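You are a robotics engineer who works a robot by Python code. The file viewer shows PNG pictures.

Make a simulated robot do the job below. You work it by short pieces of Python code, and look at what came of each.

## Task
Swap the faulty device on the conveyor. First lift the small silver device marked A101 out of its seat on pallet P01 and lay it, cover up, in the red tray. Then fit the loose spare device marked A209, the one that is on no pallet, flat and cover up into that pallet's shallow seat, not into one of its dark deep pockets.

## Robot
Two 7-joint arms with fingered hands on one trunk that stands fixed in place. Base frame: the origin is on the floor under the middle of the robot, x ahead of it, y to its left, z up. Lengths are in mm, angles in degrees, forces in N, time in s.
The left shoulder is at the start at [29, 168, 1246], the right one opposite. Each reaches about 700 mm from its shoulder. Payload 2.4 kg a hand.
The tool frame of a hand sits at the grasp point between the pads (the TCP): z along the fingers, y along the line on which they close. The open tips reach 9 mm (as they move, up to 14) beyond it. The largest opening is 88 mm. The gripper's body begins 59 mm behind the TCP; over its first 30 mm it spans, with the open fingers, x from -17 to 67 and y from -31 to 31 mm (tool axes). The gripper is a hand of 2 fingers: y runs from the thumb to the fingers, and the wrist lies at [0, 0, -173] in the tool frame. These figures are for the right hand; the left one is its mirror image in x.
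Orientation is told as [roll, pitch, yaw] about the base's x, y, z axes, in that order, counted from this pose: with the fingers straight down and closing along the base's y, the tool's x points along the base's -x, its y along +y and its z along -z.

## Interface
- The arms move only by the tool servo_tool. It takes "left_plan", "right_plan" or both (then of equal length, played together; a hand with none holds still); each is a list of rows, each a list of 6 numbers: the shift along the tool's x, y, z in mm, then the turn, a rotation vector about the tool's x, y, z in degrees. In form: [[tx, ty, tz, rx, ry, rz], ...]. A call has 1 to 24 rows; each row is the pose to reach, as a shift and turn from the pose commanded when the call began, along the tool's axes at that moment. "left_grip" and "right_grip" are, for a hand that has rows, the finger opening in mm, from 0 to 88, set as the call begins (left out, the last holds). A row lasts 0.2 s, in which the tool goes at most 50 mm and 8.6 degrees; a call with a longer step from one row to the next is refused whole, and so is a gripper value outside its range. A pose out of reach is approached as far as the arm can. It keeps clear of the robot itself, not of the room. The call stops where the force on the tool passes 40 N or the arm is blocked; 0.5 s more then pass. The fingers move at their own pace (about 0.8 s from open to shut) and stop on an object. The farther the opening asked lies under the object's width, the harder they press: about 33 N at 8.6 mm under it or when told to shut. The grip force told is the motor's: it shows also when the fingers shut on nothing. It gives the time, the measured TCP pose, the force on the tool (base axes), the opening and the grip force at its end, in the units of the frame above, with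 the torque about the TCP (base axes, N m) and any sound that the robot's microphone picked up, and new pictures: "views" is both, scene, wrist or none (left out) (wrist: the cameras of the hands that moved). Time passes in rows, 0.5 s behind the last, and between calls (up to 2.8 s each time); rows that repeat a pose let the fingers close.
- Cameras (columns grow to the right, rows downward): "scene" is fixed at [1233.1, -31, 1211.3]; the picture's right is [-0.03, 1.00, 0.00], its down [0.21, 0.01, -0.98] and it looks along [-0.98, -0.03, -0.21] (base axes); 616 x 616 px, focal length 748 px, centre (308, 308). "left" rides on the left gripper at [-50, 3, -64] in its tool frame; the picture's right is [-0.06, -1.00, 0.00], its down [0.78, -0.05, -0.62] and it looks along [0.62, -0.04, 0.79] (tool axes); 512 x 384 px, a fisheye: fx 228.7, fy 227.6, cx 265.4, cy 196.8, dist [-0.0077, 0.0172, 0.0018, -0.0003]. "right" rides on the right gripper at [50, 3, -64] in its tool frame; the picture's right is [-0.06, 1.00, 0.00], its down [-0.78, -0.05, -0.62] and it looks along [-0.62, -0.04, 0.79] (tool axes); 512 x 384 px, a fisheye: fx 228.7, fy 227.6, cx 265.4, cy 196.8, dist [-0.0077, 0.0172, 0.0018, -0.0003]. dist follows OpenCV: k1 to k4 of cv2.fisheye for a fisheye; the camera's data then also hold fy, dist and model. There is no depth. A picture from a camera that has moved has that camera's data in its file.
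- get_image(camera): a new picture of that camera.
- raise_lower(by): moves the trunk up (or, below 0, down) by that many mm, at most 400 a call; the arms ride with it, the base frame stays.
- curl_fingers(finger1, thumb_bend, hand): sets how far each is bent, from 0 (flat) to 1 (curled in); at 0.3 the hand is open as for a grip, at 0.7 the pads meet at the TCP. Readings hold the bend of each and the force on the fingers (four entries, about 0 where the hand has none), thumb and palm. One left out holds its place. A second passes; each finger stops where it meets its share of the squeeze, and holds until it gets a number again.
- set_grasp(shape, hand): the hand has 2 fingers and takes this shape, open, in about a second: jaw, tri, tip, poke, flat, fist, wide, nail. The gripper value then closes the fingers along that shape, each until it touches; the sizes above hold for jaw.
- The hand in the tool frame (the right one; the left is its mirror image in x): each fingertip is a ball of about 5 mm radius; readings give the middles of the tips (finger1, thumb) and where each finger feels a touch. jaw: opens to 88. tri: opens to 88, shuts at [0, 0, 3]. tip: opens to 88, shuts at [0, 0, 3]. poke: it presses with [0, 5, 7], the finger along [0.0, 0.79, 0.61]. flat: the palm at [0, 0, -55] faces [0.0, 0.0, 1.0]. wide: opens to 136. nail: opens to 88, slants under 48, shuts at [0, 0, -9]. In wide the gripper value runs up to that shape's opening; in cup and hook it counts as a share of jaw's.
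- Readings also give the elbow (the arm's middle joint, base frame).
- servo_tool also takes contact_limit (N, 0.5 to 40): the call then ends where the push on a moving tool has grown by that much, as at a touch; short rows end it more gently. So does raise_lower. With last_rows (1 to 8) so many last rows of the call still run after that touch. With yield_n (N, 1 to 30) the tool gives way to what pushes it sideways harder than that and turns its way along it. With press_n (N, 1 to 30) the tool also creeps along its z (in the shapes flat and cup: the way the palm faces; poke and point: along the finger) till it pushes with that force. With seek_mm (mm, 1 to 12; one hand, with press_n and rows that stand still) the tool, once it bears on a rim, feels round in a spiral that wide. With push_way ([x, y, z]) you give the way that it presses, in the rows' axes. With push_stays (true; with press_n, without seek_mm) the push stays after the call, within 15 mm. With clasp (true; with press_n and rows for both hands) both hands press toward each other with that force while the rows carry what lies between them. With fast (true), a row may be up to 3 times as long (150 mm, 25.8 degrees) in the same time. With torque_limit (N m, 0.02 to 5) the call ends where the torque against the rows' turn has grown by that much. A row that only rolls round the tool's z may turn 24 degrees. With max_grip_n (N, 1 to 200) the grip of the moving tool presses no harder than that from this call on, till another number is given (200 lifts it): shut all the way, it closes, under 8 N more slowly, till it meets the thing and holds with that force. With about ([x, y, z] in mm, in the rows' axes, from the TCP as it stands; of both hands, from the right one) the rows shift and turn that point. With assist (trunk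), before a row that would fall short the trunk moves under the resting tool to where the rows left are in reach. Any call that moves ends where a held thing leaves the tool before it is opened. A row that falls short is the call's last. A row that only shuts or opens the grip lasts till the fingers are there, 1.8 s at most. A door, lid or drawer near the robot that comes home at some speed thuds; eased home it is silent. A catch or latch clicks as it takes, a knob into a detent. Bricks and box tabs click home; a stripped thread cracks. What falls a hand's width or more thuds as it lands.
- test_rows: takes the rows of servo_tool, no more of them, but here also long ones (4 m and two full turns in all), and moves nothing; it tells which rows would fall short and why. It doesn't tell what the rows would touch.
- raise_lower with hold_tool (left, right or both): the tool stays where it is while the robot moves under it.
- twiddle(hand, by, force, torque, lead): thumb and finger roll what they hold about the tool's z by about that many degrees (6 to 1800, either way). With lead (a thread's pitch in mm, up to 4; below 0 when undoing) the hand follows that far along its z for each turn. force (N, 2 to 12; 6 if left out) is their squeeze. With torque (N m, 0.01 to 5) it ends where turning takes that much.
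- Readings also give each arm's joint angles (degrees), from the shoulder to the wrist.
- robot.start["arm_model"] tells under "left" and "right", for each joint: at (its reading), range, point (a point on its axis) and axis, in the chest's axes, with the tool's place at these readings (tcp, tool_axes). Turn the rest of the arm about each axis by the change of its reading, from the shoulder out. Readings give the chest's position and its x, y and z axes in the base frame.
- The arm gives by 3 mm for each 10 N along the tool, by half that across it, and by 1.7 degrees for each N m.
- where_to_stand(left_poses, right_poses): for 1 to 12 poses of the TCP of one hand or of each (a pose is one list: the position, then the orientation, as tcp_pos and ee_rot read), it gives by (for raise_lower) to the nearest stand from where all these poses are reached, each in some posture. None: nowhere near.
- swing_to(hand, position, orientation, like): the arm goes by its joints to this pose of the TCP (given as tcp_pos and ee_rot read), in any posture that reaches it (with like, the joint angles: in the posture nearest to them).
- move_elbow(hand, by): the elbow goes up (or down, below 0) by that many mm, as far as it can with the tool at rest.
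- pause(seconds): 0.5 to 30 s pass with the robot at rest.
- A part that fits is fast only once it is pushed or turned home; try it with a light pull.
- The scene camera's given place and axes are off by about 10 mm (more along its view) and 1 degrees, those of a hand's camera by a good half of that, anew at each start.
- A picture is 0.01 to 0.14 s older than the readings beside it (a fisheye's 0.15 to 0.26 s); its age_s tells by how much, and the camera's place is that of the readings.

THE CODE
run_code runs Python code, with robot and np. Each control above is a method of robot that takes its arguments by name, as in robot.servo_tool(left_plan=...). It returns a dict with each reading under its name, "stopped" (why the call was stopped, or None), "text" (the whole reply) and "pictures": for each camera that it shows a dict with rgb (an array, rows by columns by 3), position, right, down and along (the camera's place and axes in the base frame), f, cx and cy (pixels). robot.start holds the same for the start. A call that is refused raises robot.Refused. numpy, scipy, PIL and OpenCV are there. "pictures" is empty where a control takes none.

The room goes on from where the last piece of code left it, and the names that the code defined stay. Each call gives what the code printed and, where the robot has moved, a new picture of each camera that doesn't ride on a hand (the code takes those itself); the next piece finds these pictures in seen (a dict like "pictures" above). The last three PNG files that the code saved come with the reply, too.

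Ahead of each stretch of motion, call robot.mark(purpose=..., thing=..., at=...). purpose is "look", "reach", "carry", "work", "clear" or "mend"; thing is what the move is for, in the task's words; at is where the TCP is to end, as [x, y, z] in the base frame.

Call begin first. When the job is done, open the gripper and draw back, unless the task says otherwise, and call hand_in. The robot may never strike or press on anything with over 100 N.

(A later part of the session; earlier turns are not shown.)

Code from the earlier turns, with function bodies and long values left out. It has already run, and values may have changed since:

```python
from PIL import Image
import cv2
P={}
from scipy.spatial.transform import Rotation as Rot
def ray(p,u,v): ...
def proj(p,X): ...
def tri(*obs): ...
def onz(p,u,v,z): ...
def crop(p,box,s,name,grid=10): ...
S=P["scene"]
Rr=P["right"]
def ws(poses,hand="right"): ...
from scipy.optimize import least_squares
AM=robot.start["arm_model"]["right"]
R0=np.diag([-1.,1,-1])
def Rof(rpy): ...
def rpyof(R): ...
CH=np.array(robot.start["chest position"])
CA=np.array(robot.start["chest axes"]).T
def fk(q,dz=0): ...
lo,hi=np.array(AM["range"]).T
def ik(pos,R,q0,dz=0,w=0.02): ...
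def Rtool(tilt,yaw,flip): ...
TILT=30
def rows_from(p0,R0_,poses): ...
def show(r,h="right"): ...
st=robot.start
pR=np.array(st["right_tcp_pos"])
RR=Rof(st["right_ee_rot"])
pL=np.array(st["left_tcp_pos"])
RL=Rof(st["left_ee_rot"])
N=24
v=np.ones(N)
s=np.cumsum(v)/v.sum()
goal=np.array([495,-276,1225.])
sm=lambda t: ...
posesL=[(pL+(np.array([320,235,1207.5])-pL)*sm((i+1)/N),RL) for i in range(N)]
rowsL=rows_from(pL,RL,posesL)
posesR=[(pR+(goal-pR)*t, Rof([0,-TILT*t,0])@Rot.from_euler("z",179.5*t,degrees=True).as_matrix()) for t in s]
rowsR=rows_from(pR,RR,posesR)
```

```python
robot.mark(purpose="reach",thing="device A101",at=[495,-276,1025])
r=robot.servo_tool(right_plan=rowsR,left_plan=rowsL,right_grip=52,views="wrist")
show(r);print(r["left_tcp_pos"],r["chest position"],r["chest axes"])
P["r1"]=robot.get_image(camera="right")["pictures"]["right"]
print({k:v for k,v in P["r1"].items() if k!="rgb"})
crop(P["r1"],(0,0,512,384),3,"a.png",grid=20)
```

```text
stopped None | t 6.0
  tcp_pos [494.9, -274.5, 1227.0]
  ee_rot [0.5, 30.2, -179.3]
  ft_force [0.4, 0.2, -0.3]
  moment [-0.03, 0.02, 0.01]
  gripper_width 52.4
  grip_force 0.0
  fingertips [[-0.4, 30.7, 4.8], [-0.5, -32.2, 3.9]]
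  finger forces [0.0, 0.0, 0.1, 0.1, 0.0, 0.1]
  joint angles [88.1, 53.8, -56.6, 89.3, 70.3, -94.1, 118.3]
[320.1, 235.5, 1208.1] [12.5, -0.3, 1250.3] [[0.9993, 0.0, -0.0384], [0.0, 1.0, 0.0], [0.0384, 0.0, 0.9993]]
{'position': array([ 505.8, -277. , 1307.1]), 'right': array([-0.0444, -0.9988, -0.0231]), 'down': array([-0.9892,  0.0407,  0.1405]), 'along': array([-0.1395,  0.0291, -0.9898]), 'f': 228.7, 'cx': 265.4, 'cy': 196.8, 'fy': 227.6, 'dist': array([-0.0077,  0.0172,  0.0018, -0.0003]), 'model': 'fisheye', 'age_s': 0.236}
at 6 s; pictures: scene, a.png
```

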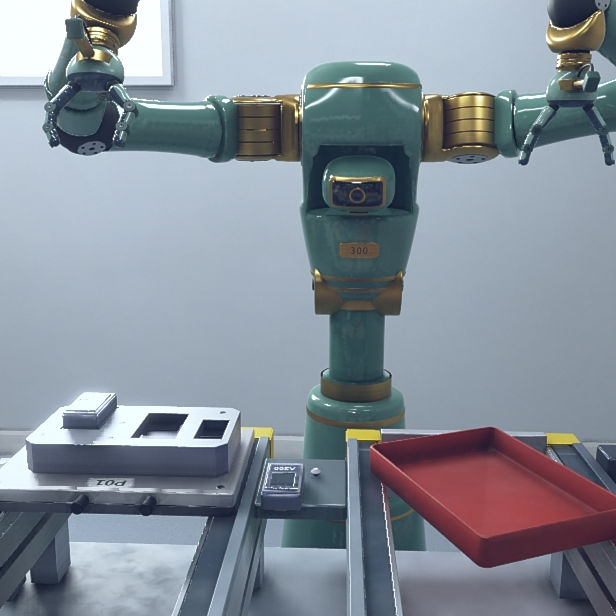

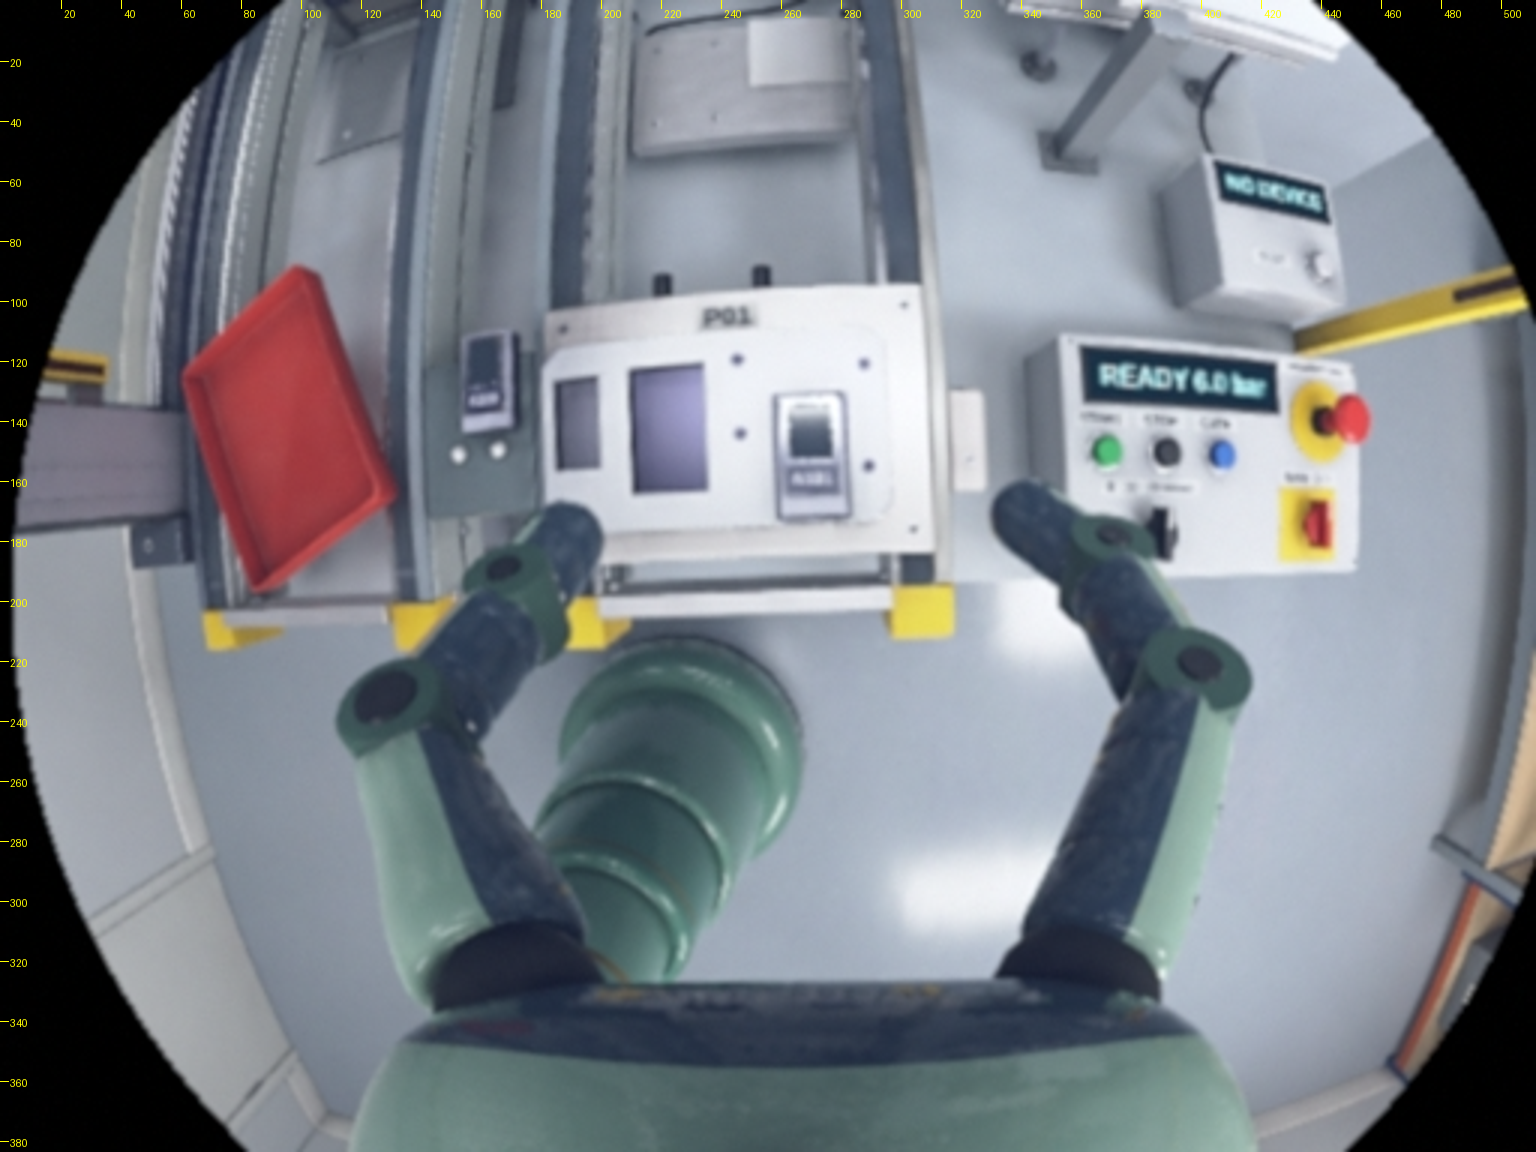

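```python
r1=P["r1"]
for n,uv in dict(a=(257.5,131),b=(281,130),c=(258.7,172.5),d=(283,171.5)).items(): print(n,onz(r1,*uv,958).round(1))
print(tri((r1,245.2,119.2),(Rr,277.3,231.8)),tri((r1,246.3,144),(Rr,276.8,216.8)))
r=robot.raise_lower(by=-200)
show(r);print(r["left_tcp_pos"],r["chest position"],r["chest axes"])
P["r2"]=robot.get_image(camera="right")["pictures"]["right"]
print({k:v for k,v in P["r2"].items() if k!="rgb"})
crop(P["r2"],(0,0,512,384),3,"a.png",grid=20)
crop(P["r2"],(190,40,350,210),7,"b.png",grid=10)
```

```text
a [ 558.8 -259.2  958. ]
b [ 558.8 -295.1  958. ]
c [ 494.6 -258.2  958. ]
d [ 494.6 -295.3  958. ]
(array([ 583.73168361, -240.37694857,  932.89887402]), [1.9, 1.9]) (array([ 541.65017209, -240.4280897 ,  933.87743459]), [1.7, 1.7])
stopped None | t 9.0
  tcp_pos [492.9, -275.4, 1027.3]
  ee_rot [0.5, 30.1, -179.3]
  ft_force [-1.2, -0.2, -0.4]
  moment [0.01, 0.01, 0.01]
  gripper_width 52.4
  grip_force 0.1
  fingertips [[-0.4, 30.7, 4.8], [-0.5, -32.2, 3.9]]
  finger forces [0.0, 0.1, 0.0, 0.1, 0.0, 0.0]
  joint angles [75.7, 45.9, -26.9, 96.3, 56.7, -110.8, 114.1]
[320.0, 234.8, 1008.9] [34.9, -0.0, 1051.6] [[0.9916, 0.0, -0.1296], [0.0, 1.0, -0.0001], [0.1296, 0.0001, 0.9916]]
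{'position': array([ 504. , -277.9, 1107.3]), 'right': array([-0.0441, -0.9988, -0.0256]), 'down': array([-0.9891,  0.04  ,  0.1419]), 'along': array([-0.1407,  0.0316, -0.9895]), 'f': 228.7, 'cx': 265.4, 'cy': 196.8, 'fy': 227.6, 'dist': array([-0.0077,  0.0172,  0.0018, -0.0003]), 'model': 'fisheye', 'age_s': 0.215}
at 9 s; pictures: scene, a.png, b.png
```

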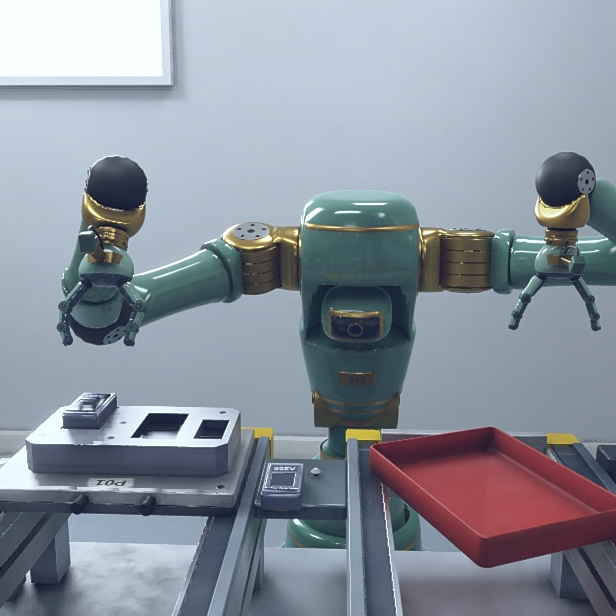

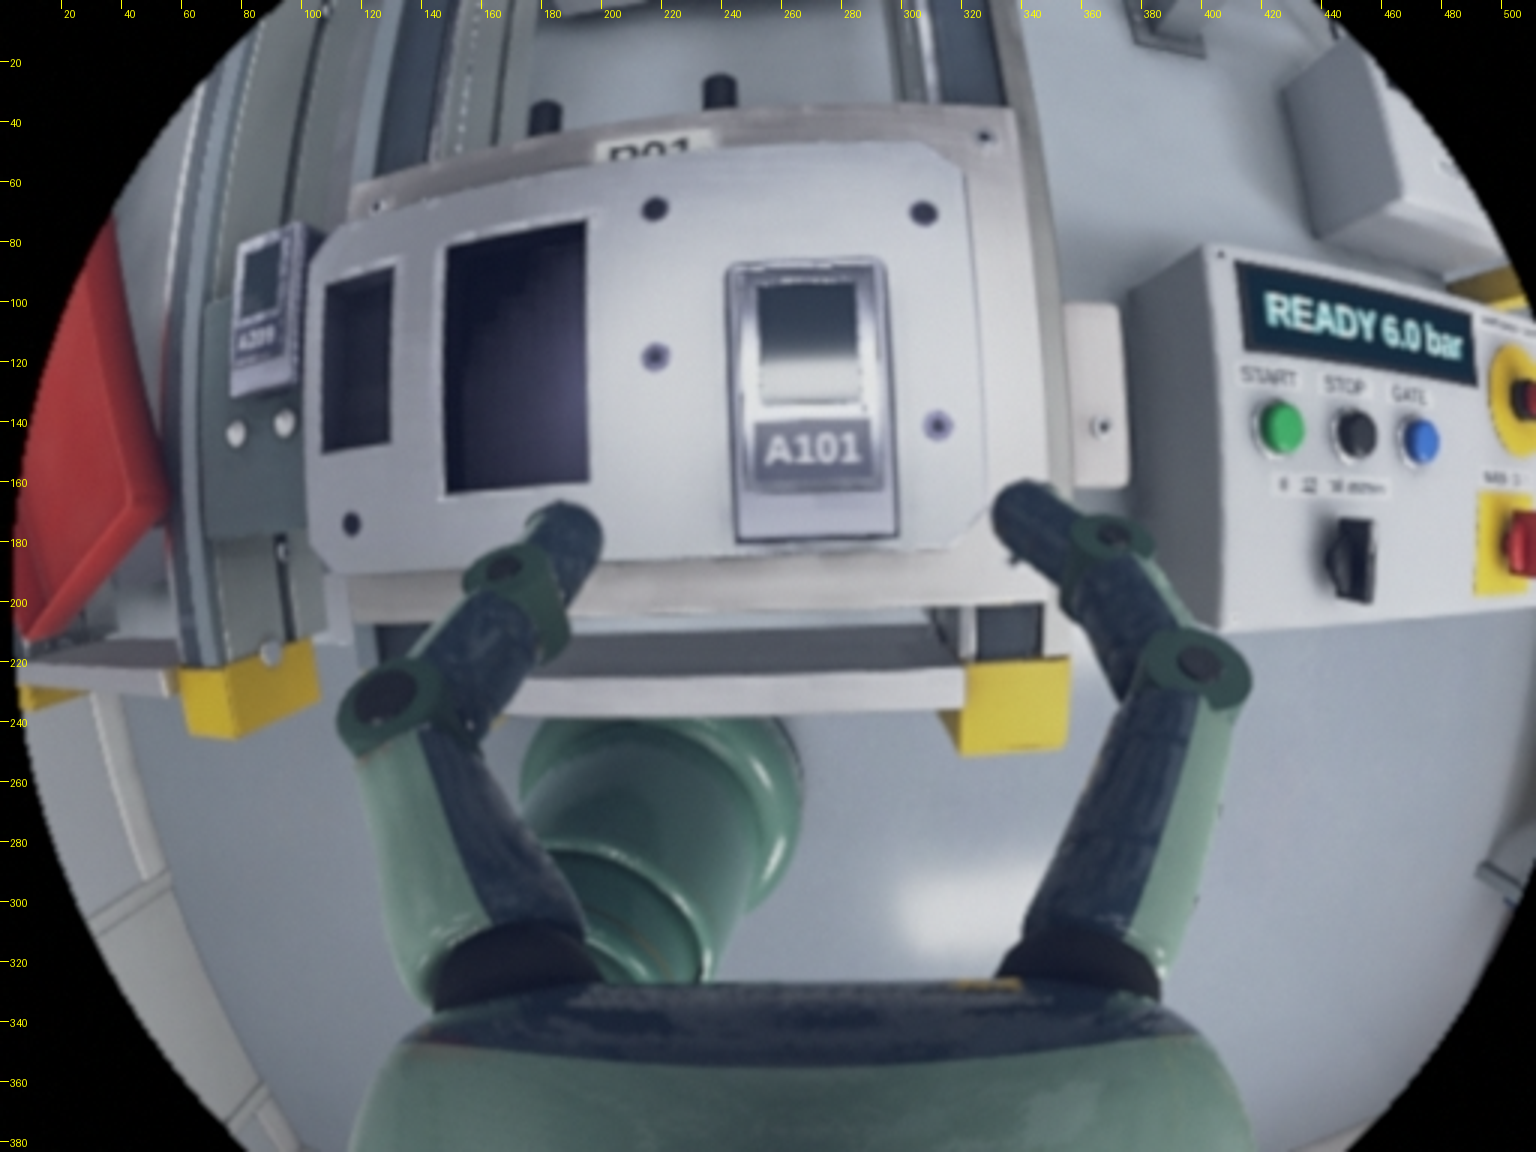

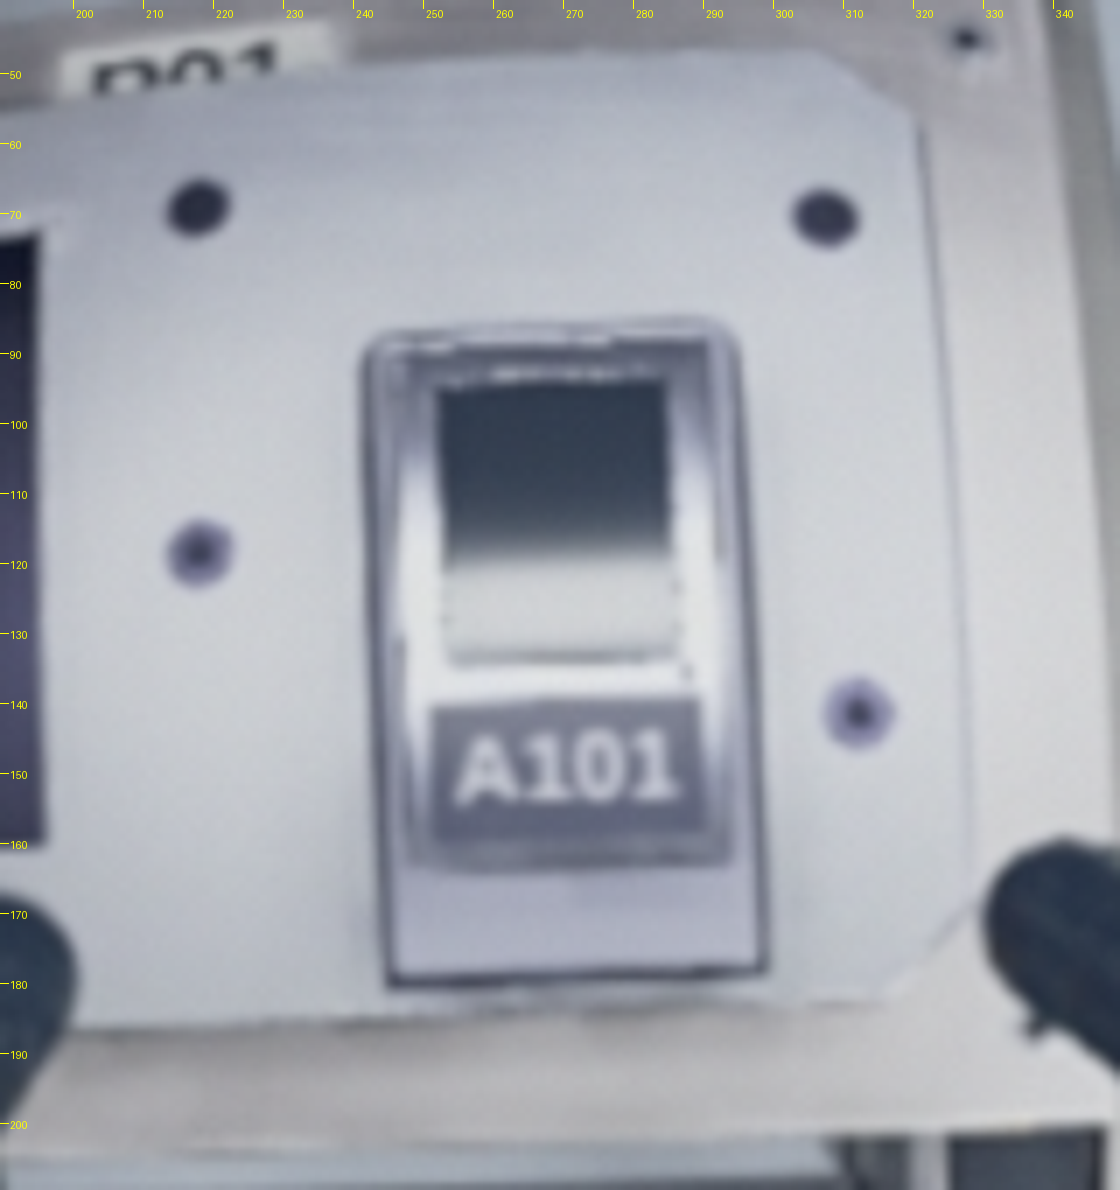

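```python
P["s2"]=seen["scene"]
crop(P["r1"],(130,90,320,190),8,"a.png")
crop(P["r2"],(60,50,210,200),8,"b.png")
crop(P["s2"],(20,290,250,480),6,"c.png")
```

```text
at 9 s; pictures: a.png, b.png, c.png
```

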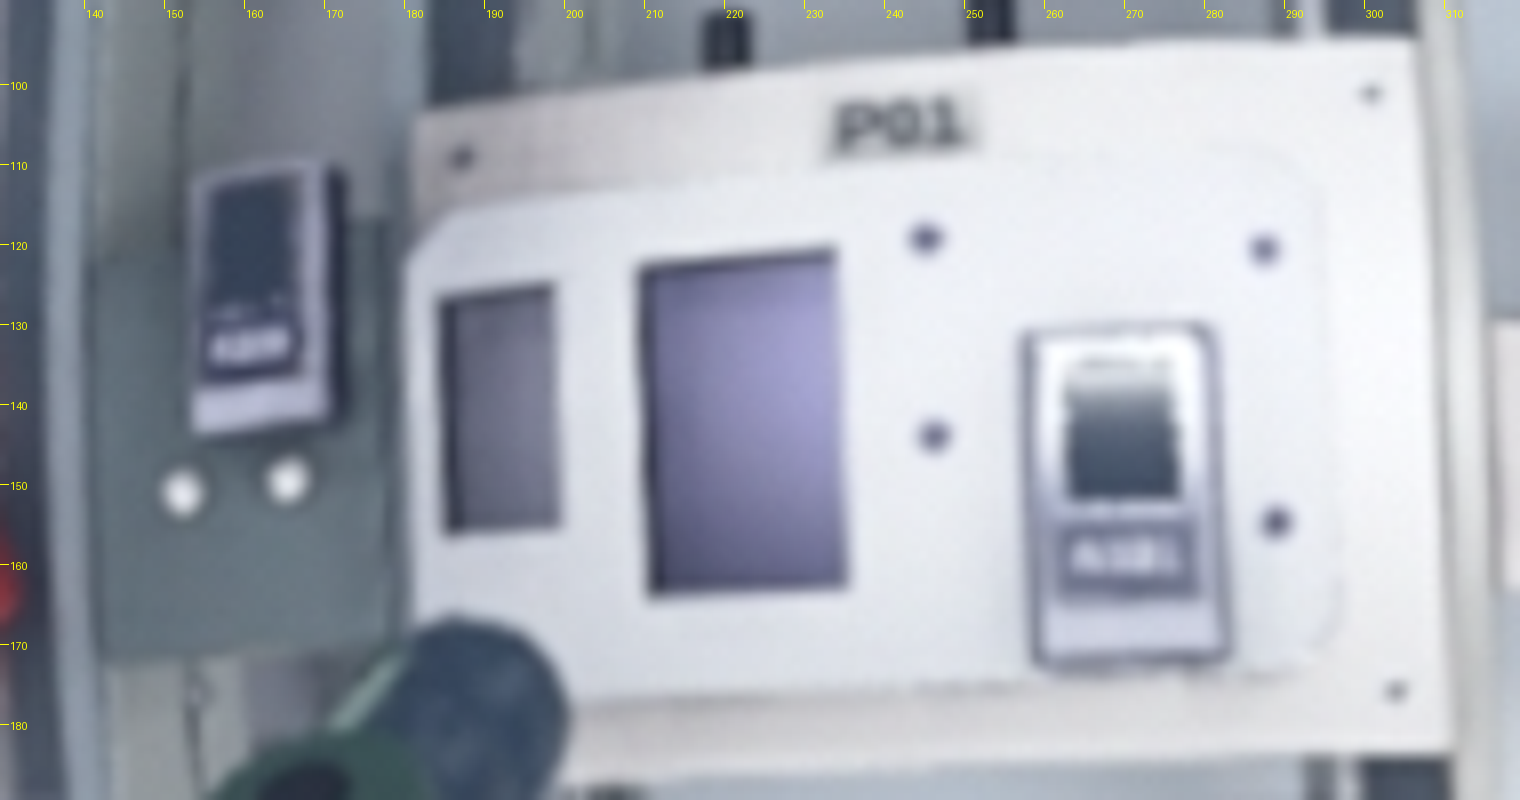

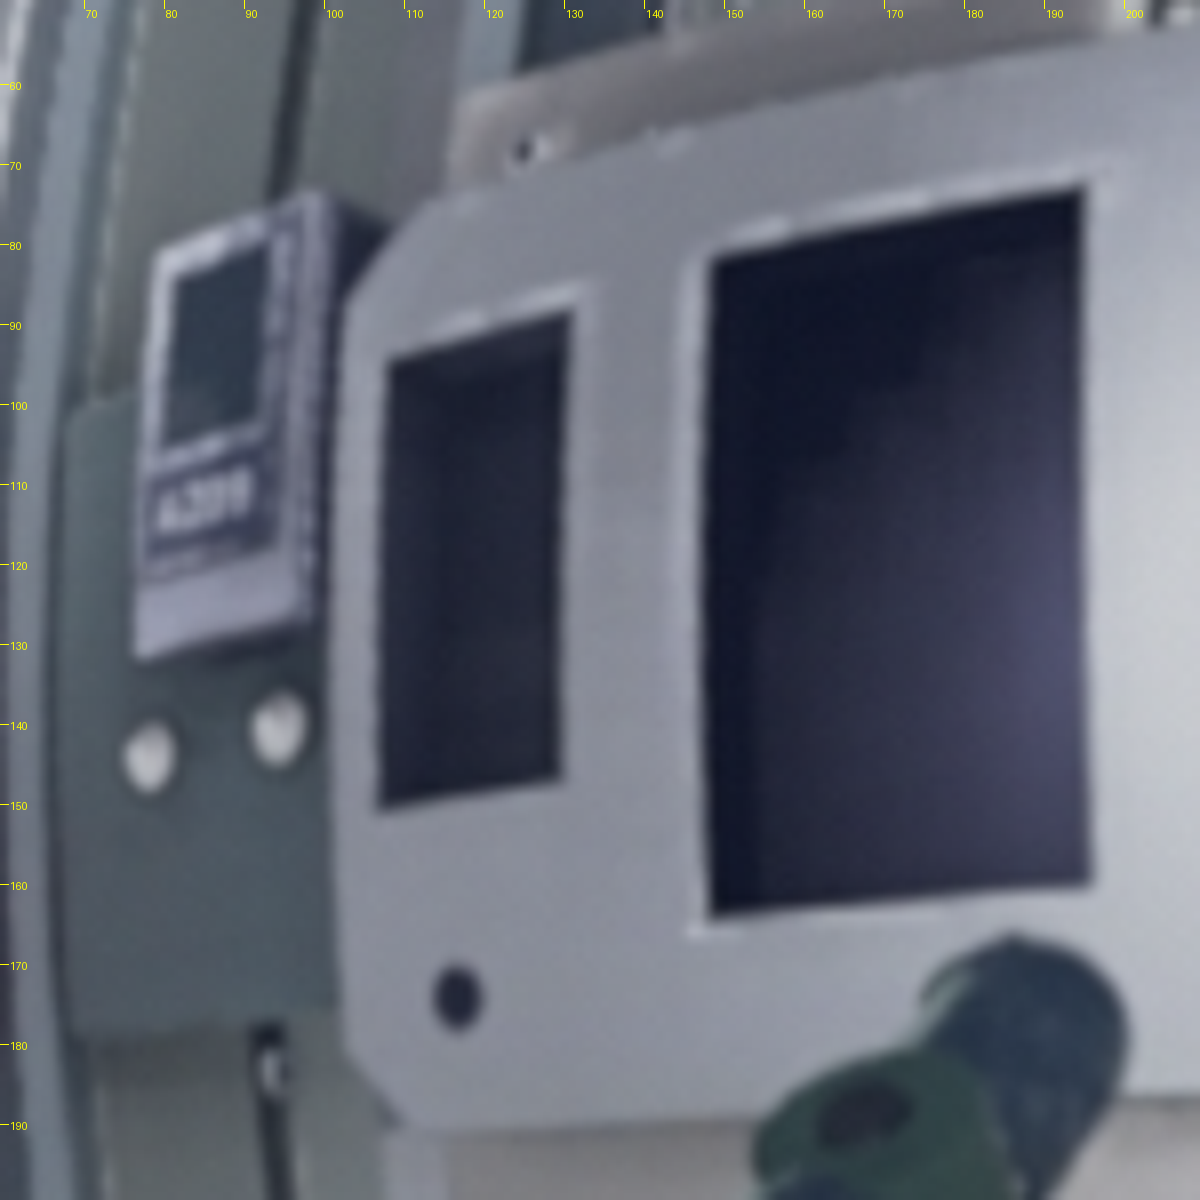

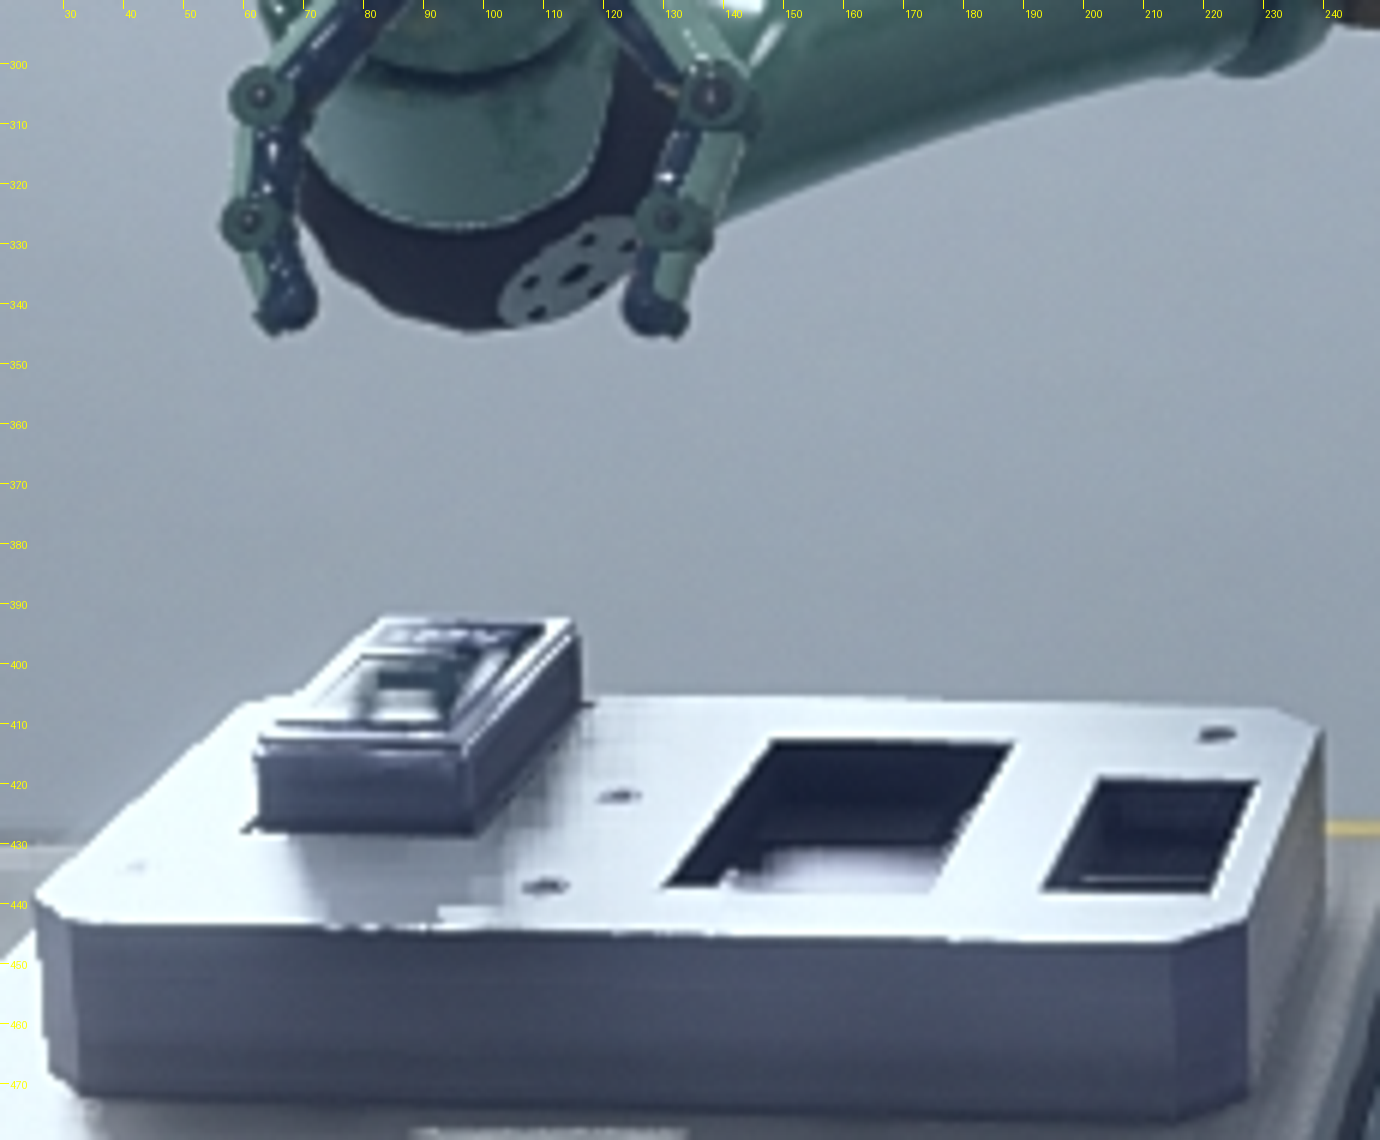

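```python
def montage(items,name):
    ims=[crop(p,b,s,"tmp_.jpg",grid=g) for p,b,s,g in items]
    W=sum(i.width for i in ims);H=max(i.height for i in ims)
    m=Image.new("RGB",(W,H));x=0
    for i in ims: m.paste(i,(x,0));x+=i.width
    m.save(name)
montage([(S,(110,165,140,195),10,5),(S,(188,165,218,195),10,5),(S,(372,143,402,173),10,5),(S,(458,143,488,173),10,5),(P["s2"],(500,308,530,338),10,5),(P["s2"],(580,308,610,338),10,5)],"a.png")
montage([(P["r2"],(165,155,215,205),10,5),(P["r2"],(320,150,370,200),10,5)],"b.png")
def tips(r,h):
    return np.array(r[h+"_tcp_pos"])+np.array(r[h+"_fingertips"])@Rof(r[h+"_ee_rot"]).T
rd2=r
print(proj(S,tips(st,"right")),proj(S,tips(st,"left")),proj(S,tips(rd2,"right")),proj(S,tips(rd2,"left")),proj(P["r2"],tips(rd2,"right")))
```

```text
[[196.21941322 177.24406419]
 [117.34422436 175.77232347]] [[466.10429668 152.90018999]
 [379.36943736 152.34659593]] [[ 63.23663937 333.8573582 ]
 [124.20828625 333.84850893]] [[586.29713869 316.79529712]
 [505.33984322 315.62156259]] [[345.83466457 185.43092653]
 [183.38361853 194.78429991]]
at 9 s; pictures: a.png, b.png
```

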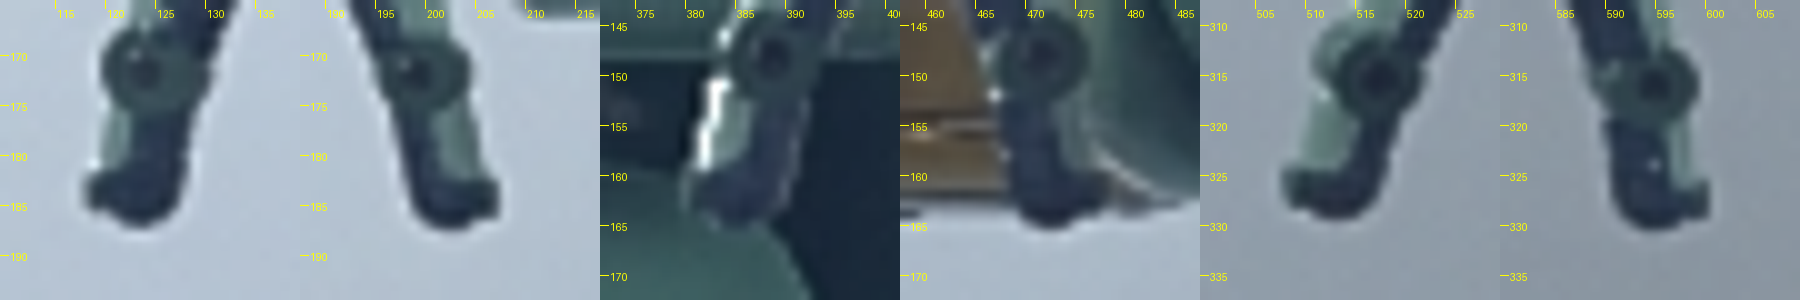

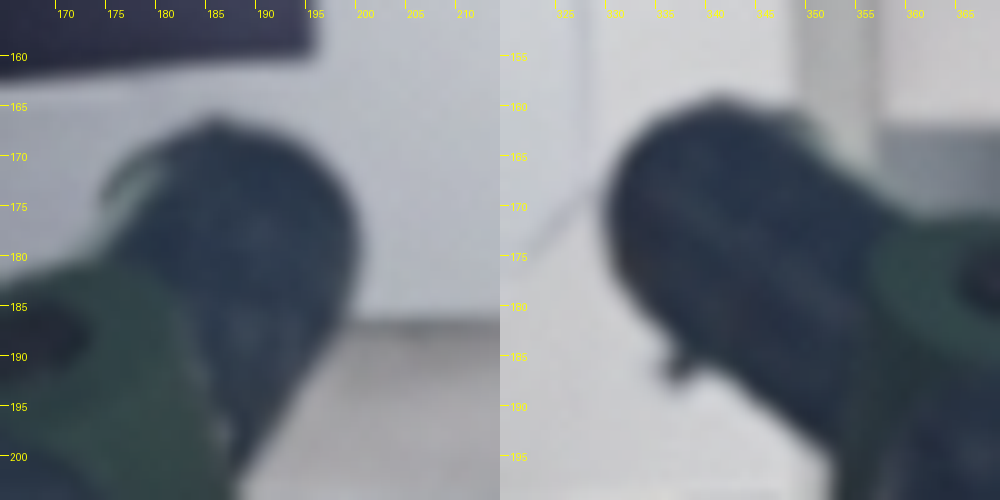

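```python
P["r0"]=P["right"];P["S"]=S
OBS={ # name: {view:(u,v)}
"p1_nr":{"S":(148.3,412.7),"r0":(287.5,204),"r1":(235.7,163.0),"r2":(196,160.3)},
"p1_nl":{"S":(188.5,413.2),"r0":(311,203),"r1":(210.2,164.6),"r2":(147.8,164.5)},
"p1_fr":{"S":(129.7,437.2),"r0":(287.5,231),"r1":(234,120.1),"r2":(195.2,72.5)},
"p1_fl":{"S":(175,438.3),"r0":(308,230),"r1":(209,122.5),"r2":(148.2,82)},
"p2_nr":{"S":(202.7,419),"r0":(320.3,209.7),"r1":(199.7,155.5),"r2":(129.8,147)},
"p2_nl":{"S":(229.3,419.5),"r0":(334,209),"r1":(184.7,156.6),"r2":(106.5,151)},
"p2_fr":{"S":(192.8,438),"r0":(317.5,228.5),"r1":(198.7,124.7),"r2":(131,88)},
"p2_fl":{"S":(221.5,438.5),"r0":(330.5,228),"r1":(184,126.5),"r2":(107.8,94.5)},
"h1":{"S":(222.3,411.8),"r0":(330,199.7),"r2":(116.6,174.2)},
"h2":{"S":(122.5,422),"r0":(276.8,216.8),"r1":(246.2,143.9),"r2":(218,118.4)},
"h3":{"S":(110.2,437),"r0":(277.3,231.8),"r1":(245.2,119.2),"r2":(217.8,69.2)},
"h4":{"S":(41.8,433.8),"r0":(242.3,231.2),"r1":(287.5,120.6),"r2":(307.5,70.5)},
"h5":{"r0":(238.5,209.8),"r1":(288.9,154.6),"r2":(312.2,141.3)},
"b1":{"r0":(233.5,234.5),"r1":(300.8,101.1),"r2":(327.6,45.1)},
"b2":{"r0":(222.5,184.5),"r1":(304,175.8)},
"b3":{"S":(219.7,486.5),"r1":(187.2,109.1),"r2":(125.3,68.2)},
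"sc1":{"S":(315.3,470.3),"r0":(367.7,200),"r1":(152.3,151),"r2":(78.2,144.1)},
"sc2":{"r0":(354.7,200.2),"r1":(165.4,149.5),"r2":(94.3,140.6)},
}
TOP=[k for k in OBS if k[0] in "ph"]
# known points: (view, xyz, uv, sigma)
KN=[]
for X,uv in zip(tips(st,"right"),[(202.4,183.2),(123.3,182.9)]):KN.append(("S",X,uv,1.0))
for X,uv in zip(tips(st,"left"),[(472.5,161),(385,161.2)]):KN.append(("S",X,uv,1.0))
for X,uv in zip(tips(rd2,"right"),[(67.5,339.8),(128,340.3)]):KN.append(("S",X,uv,1.0))
for X,uv in zip(tips(rd2,"left"),[(594.8,326.3),(513.3,325.2)]):KN.append(("S",X,uv,1.0))
KT=[("r2",X,uv,1.5) for X,uv in zip(tips(rd2,"right"),[(342.3,171.3),(188.3,179)])]
def camM(p): 
    M=np.array([p["right"],p["down"],p["along"]],float).T
    U,_,V=np.linalg.svd(M);return U@V
def adj(p,d):
    M=camM(p);q=dict(p)
    q["position"]=np.array(p["position"])+M@d[:3]
    M=M@Rot.from_rotvec(np.radians(d[3:])).as_matrix()
    q["right"],q["down"],q["along"]=M.T
    return q
def BA(verbose=True):
    views=sorted({v for o in OBS.values() for v in o if v!="S"})
    names=list(OBS)
    X0=np.array([tri(*[(P[v],*uv) for v,uv in OBS[n].items()])[0] for n in names])
    nv=len(views)
    def unpack(x):
        C={"S":adj(P["S"],x[:6])};Cm={}
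        for i,v in enumerate(views):
            Cm[v]=adj(P[v],x[6:12]);C[v]=adj(Cm[v],x[12+6*i:18+6*i])
        return C,Cm,x[12+6*nv:-1].reshape(-1,3),x[-1]
    def f(x):
        C,Cm,X,zt=unpack(x);res=[x[:6]/[8,8,12,.8,.8,.8],x[6:12]/[4,4,4,.5,.5,.5],(x[12:12+6*nv].reshape(-1,6)/[.6,.6,.6,.12,.12,.12]).ravel()]
        for n,Xi in zip(names,X):
            for v,uv in OBS[n].items(): res.append((proj(C[v],Xi)[0]-uv)/0.4)
            if n in TOP: res.append([(Xi[2]-zt)/0.3])
        for v,Xi,uv,sg in KN: res.append((proj(C[v],Xi)[0]-uv)/sg)
        for v,Xi,uv,sg in KT: res.append((proj(Cm[v],Xi)[0]-uv)/sg)
        return np.concatenate(res)
    s_=least_squares(f,np.r_[np.zeros(12+6*nv),X0.ravel(),940],loss="soft_l1")
    C,Cm,X,zt=unpack(s_.x)
    if verbose:
        print("scene",s_.x[:6].round(2),"mount",s_.x[6:12].round(2),"ztop",round(zt,1),"rms",np.sqrt(np.mean(s_.fun**2)).round(2))
        print(dict(zip(views,s_.x[12:12+6*nv].reshape(-1,6).round(2).tolist())))
        for n,Xi in zip(names,X): print(n,Xi.round(1),{v:(proj(C[v],Xi)[0]-uv).round(1).tolist() for v,uv in OBS[n].items()})
        for v,Xi,uv,sg in KN+KT: print(v,(proj(C[v],Xi)[0]-uv).round(1),end=" ")
        print()
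    return C,dict(zip(names,X)),zt,s_.x[6:12]
C,XP,ZT,MNT=BA()
```

```text
scene [ 2.45  2.65  5.33  0.78 -0.57 -0.35] mount [-0.39  5.86 -5.27 -0.1   0.17 -0.3 ] ztop 950.5 rms 0.47
{'r0': [0.12, -0.13, -0.22, -0.0, 0.03, -0.06], 'r1': [0.24, 0.02, 0.24, -0.01, 0.06, 0.04], 'r2': [-0.05, -0.37, -0.21, 0.04, -0.06, 0.01]}
p1_nr [ 505.3 -222.3  950.4] {'S': [0.1, -0.2], 'r0': [-0.3, -0.2], 'r1': [-0.1, -0.0], 'r2': [-0.0, -0.1]}
p1_nl [ 505.3 -180.7  950.6] {'S': [0.2, -0.0], 'r0': [0.1, -0.2], 'r1': [0.2, -0.1], 'r2': [0.1, -0.1]}
p1_fr [ 574.9 -222.2  950.5] {'S': [0.0, 0.2], 'r0': [-0.6, 0.4], 'r1': [-0.0, 0.2], 'r2': [-0.1, 0.0]}
p1_fl [ 574.5 -180.4  950.4] {'S': [-0.8, -0.0], 'r0': [0.5, 0.1], 'r1': [-0.2, 0.2], 'r2': [-0.1, -0.0]}
p2_nr [ 521.4 -163.2  950.5] {'S': [0.2, -0.1], 'r0': [-0.2, -0.5], 'r1': [0.0, -0.1], 'r2': [0.0, -0.1]}
p2_nl [ 521.3 -136.6  950.5] {'S': [-0.0, -0.1], 'r0': [0.3, -0.5], 'r1': [0.1, 0.1], 'r2': [0.0, -0.2]}
p2_fr [ 572.8 -163.2  950.4] {'S': [0.2, -0.1], 'r0': [-0.2, 0.5], 'r1': [0.1, 0.0], 'r2': [-0.0, 0.0]}
p2_fl [ 572.7 -136.6  950.4] {'S': [-0.2, -0.0], 'r0': [0.0, 0.2], 'r1': [-0.1, 0.0], 'r2': [-0.2, 0.0]}
h1 [ 499.9 -147.2  950.6] {'S': [-0.2, 0.2], 'r0': [0.2, -0.2], 'r2': [-0.1, 0.0]}
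h2 [ 535.1 -240.4  950.6] {'S': [0.1, 0.1], 'r0': [0.2, 0.0], 'r1': [-0.1, -0.0], 'r2': [0.2, 0.1]}
h3 [ 575.2 -240.5  950.5] {'S': [0.1, 0.1], 'r0': [0.1, 0.1], 'r1': [0.1, 0.2], 'r2': [0.1, -0.1]}
h4 [ 570.3 -307.5  950.5] {'S': [-0.1, 0.0], 'r0': [0.1, 0.1], 'r1': [0.0, 0.0], 'r2': [-0.1, 0.1]}
h5 [ 515.1 -307.6  950.5] {'r0': [0.0, 0.2], 'r1': [0.1, 0.0], 'r2': [-0.0, 0.0]}
b1 [ 611.7 -334.6  920.4] {'r0': [-0.1, -0.0], 'r1': [-0.3, -0.1], 'r2': [0.1, 0.0]}
b2 [ 479.  -334.8  921.3] {'r0': [-0.0, 0.0], 'r1': [-0.0, -0.0]}
b3 [ 611.3 -132.4  920.3] {'S': [0.1, -0.1], 'r1': [0.4, -0.2], 'r2': [-0.0, 0.1]}
sc1 [541.5 -49.8 907. ] {'S': [-0.1, 0.1], 'r0': [-0.1, -0.2], 'r1': [-0.1, -0.1], 'r2': [-0.2, 0.1]}
sc2 [541.3 -79.2 906.5] {'r0': [0.0, 0.1], 'r1': [-0.1, -0.1], 'r2': [0.1, 0.1]}
S [-0.2  1.1] S [ 0.1 -0.4] S [ 0.7 -0.1] S [ 0.9 -1.2] S [-0.4  0.2] S [0.1 0.1] S [-0.4  0.4] S [-0.9 -0.2] r2 [-0.6  1.6] r2 [0.4 2.1]
at 9 s; pictures: none, as the robot has not moved
```

```python
from PIL import ImageDraw
def rect(p,z,xr,yr,s=8,grid=10):
    # top view: x up, y left
    xs=np.arange(xr[1],xr[0],-1/s)-.5/s;ys=np.arange(yr[1],yr[0],-1/s)-.5/s
    Y,X=np.meshgrid(ys,xs)
    uv=proj(p,np.stack([X.ravel(),Y.ravel(),np.full(X.size,z)],1)).astype(np.float32)
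    im=cv2.remap(np.ascontiguousarray(p["rgb"]),uv[:,0].reshape(X.shape),uv[:,1].reshape(X.shape),cv2.INTER_CUBIC)
    im=Image.fromarray(im);d=ImageDraw.Draw(im)
    for x in range(int(np.ceil(xr[0]/grid))*grid,int(xr[1]),grid):
        v=(xr[1]-x)*s;d.line([(0,v),(10,v)],fill=(255,0,0));d.text((12,v-5),str(x),fill=(255,0,0))
        for y in range(int(np.ceil(yr[0]/grid))*grid,int(yr[1]),grid):
            u=(yr[1]-y)*s;d.ellipse([u-1,v-1,u+1,v+1],fill=(255,0,0))
    for y in range(int(np.ceil(yr[0]/grid))*grid,int(yr[1]),grid):
        u=(yr[1]-y)*s;d.line([(u,0),(u,10)],fill=(255,0,0));d.text((u-10,12),str(y),fill=(255,0,0))
    return im
def hcat(ims,name):
    m=Image.new("RGB",(sum(i.width for i in ims),max(i.height for i in ims)));x=0
    for i in ims:m.paste(i,(x,0));x+=i.width
    m.save(name)
cS=dict(C["S"]);cS["rgb"]=P["s2"]["rgb"]
for n,uv in dict(seat_far_r=(59.7,428.2),seat_near_l=(118.3,406.8),dev_far_r=(62.7,428),dev_far_l=(98.3,428.3)).items():print(n,onz(cS,*uv,ZT).round(1))
for uv in [(244.7,181),(299.3,178.8)]:print("seat near",onz(C["r2"],*uv,ZT).round(1))
print("cover",tri((cS,65.3,409.6),(C["r2"],290.5,87.5)),tri((cS,94.7,409.8),(C["r2"],246,89)),tri((cS,110.5,393.2),(C["r2"],248,163.7)))
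hcat([rect(C[v],967,(480,570),(-305,-245)) for v in ("r2","r1")]+[rect(cS,967,(480,570),(-305,-245))],"a.png")
hcat([rect(C[v],921,(540,630),(-110,-50)) for v in ("r2","r1")]+[rect(cS,921,(540,630),(-110,-50))],"b.png")
```

```text
seat_far_r [ 554.6 -296.1  950.5]
seat_near_l [ 489.3 -258.2  950.5]
dev_far_r [ 553.9 -293.4  950.5]
dev_far_l [ 552.9 -259.   950.5]
seat near [ 488.  -258.1  950.5]
seat near [ 488.2 -297.3  950.5]
cover (array([ 549.94880174, -291.76850963,  967.81179788]), [0.4, 0.4]) (array([ 550.05925642, -262.8686343 ,  968.11506361]), [0.4, 0.4]) (array([ 500.17796712, -262.58991705,  968.71608637]), [0.3, 0.3])
at 9 s; pictures: a.png, b.png
```

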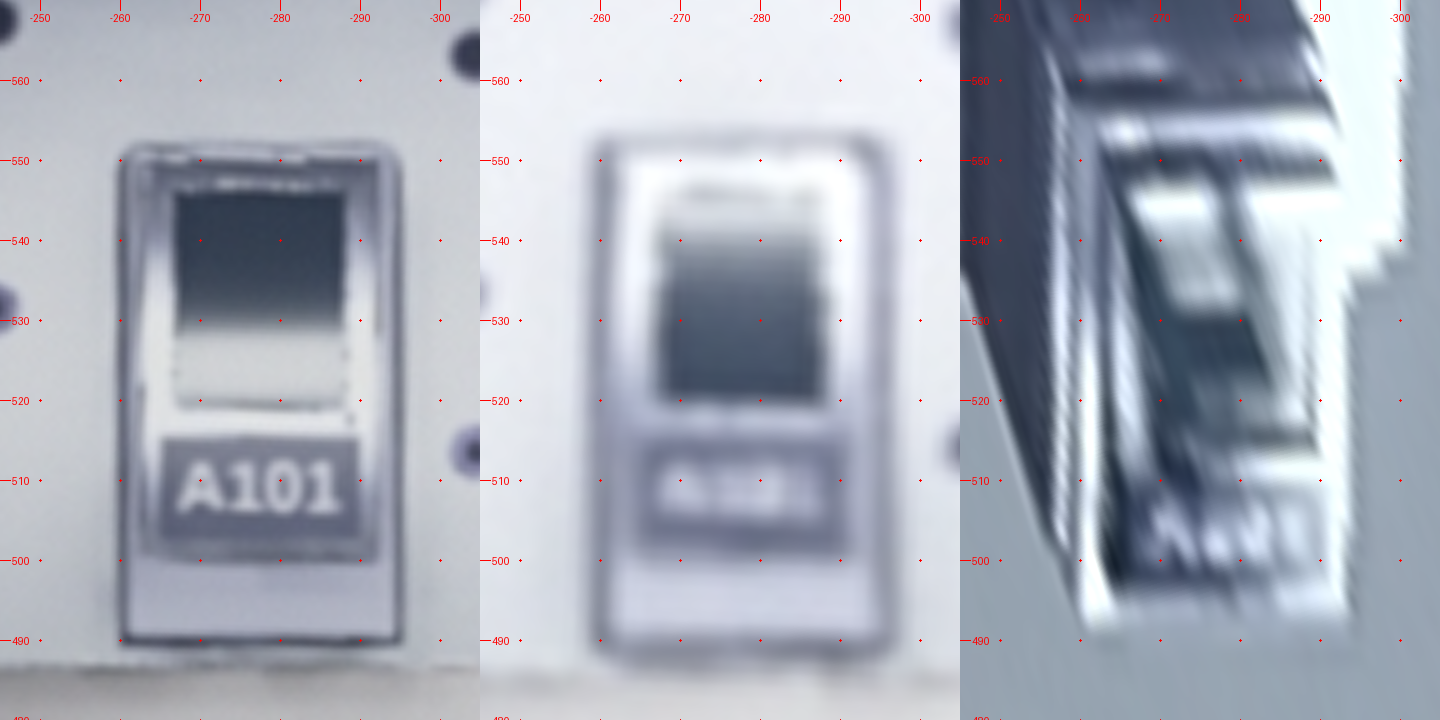

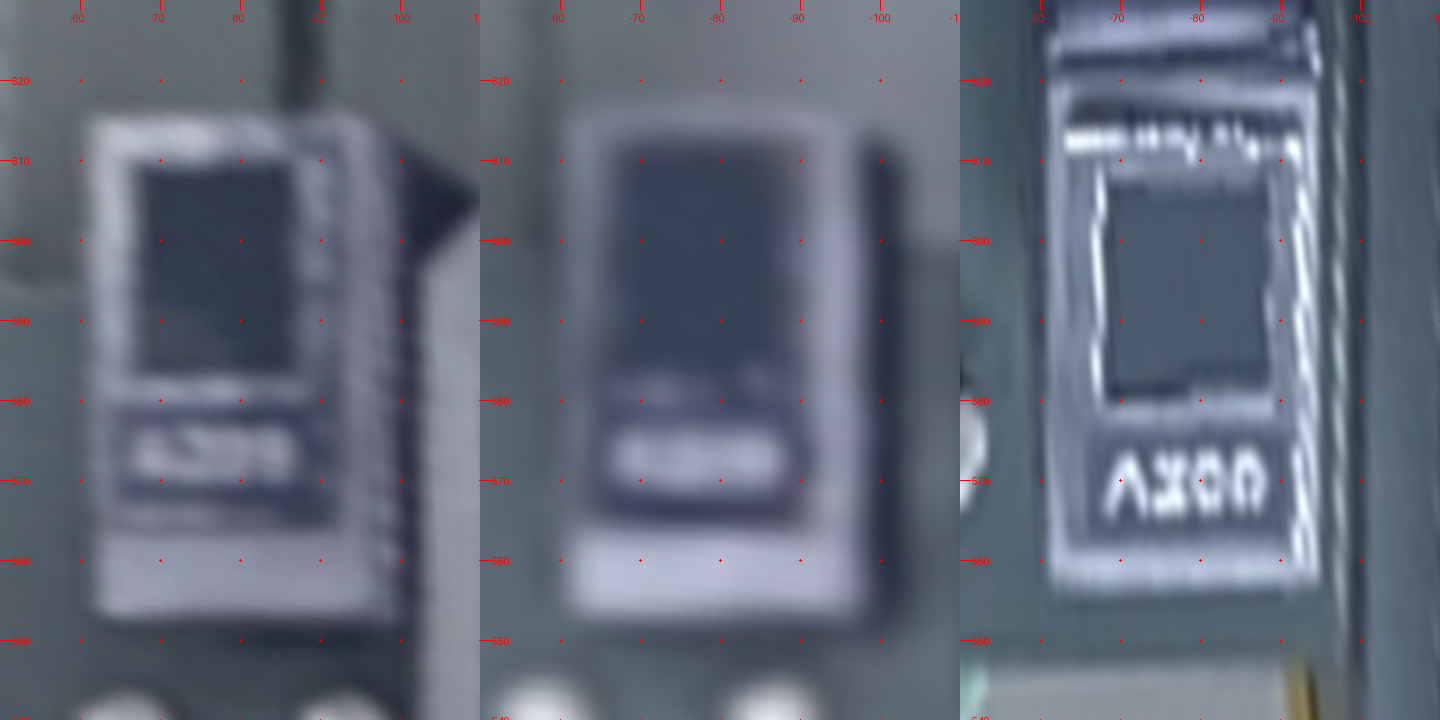

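```python
cur=rd2
def pose(r): return np.array(r["right_tcp_pos"],float),Rof(r["right_ee_rot"])
def interpR(Ra,Rb,t): return Ra@Rot.from_rotvec(Rot.from_matrix(Ra.T@Rb).as_rotvec()*t).as_matrix()
def line(p1,R1,n,frm=None):
    p0,Ra=frm or pose(cur)
    return rows_from(p0,Ra,[(p0+(np.array(p1)-p0)*sm((i+1)/n),interpR(Ra,R1,sm((i+1)/n))) for i in range(n)])
def snap(n):
    P[n]=robot.get_image(camera="right")["pictures"]["right"];return P[n]
RG=Rtool(TILT,0,1)
G1=np.array([519.3,-278,963.6])
rows=line(G1,RG,8)
print(robot.test_rows(right_plan=rows)["text"],cur["right_elbow"])
robot.mark(purpose="reach",thing="device A101",at=G1.tolist())
cur=robot.servo_tool(right_plan=rows);show(cur);print(cur["right_elbow"],tips(cur,"right"))
snap("r3");rd3=cur
crop(P["r3"],(0,0,512,384),3,"a.png",grid=20)
c3=adj(P["r3"],MNT)
hcat([rect(c3,968,(480,580),(-320,-235)),rect(c3,ZT,(480,580),(-320,-235))],"b.png")
```

```text
every row is in reach
right fingertips at the last pose, as now bent (base frame): [[522.0, -308.0, 959.0], [521.0, -245.0, 960.0]] [243.3, -353.4, 1000.1]
stopped None | t 11.1
  tcp_pos [518.3, -276.7, 963.5]
  ee_rot [-0.1, 29.9, 179.8]
  ft_force [0.3, -0.8, -0.3]
  moment [0.0, -0.04, -0.02]
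  gripper_width 52.4
  grip_force 0.1
  fingertips [[-0.4, 30.7, 4.8], [-0.5, -32.2, 3.9]]
  finger forces [0.0, 0.0, 0.0, 0.0, 0.0, 0.1]
  joint angles [70.4, 48.8, -35.0, 93.0, 56.6, -96.6, 115.0]
[232.2, -361.6, 982.6] [[ 520.26554235 -307.39862371  959.09305715]
 [ 519.89504958 -244.49861384  959.91858319]]
at 11 s; pictures: scene, a.png, b.png
```

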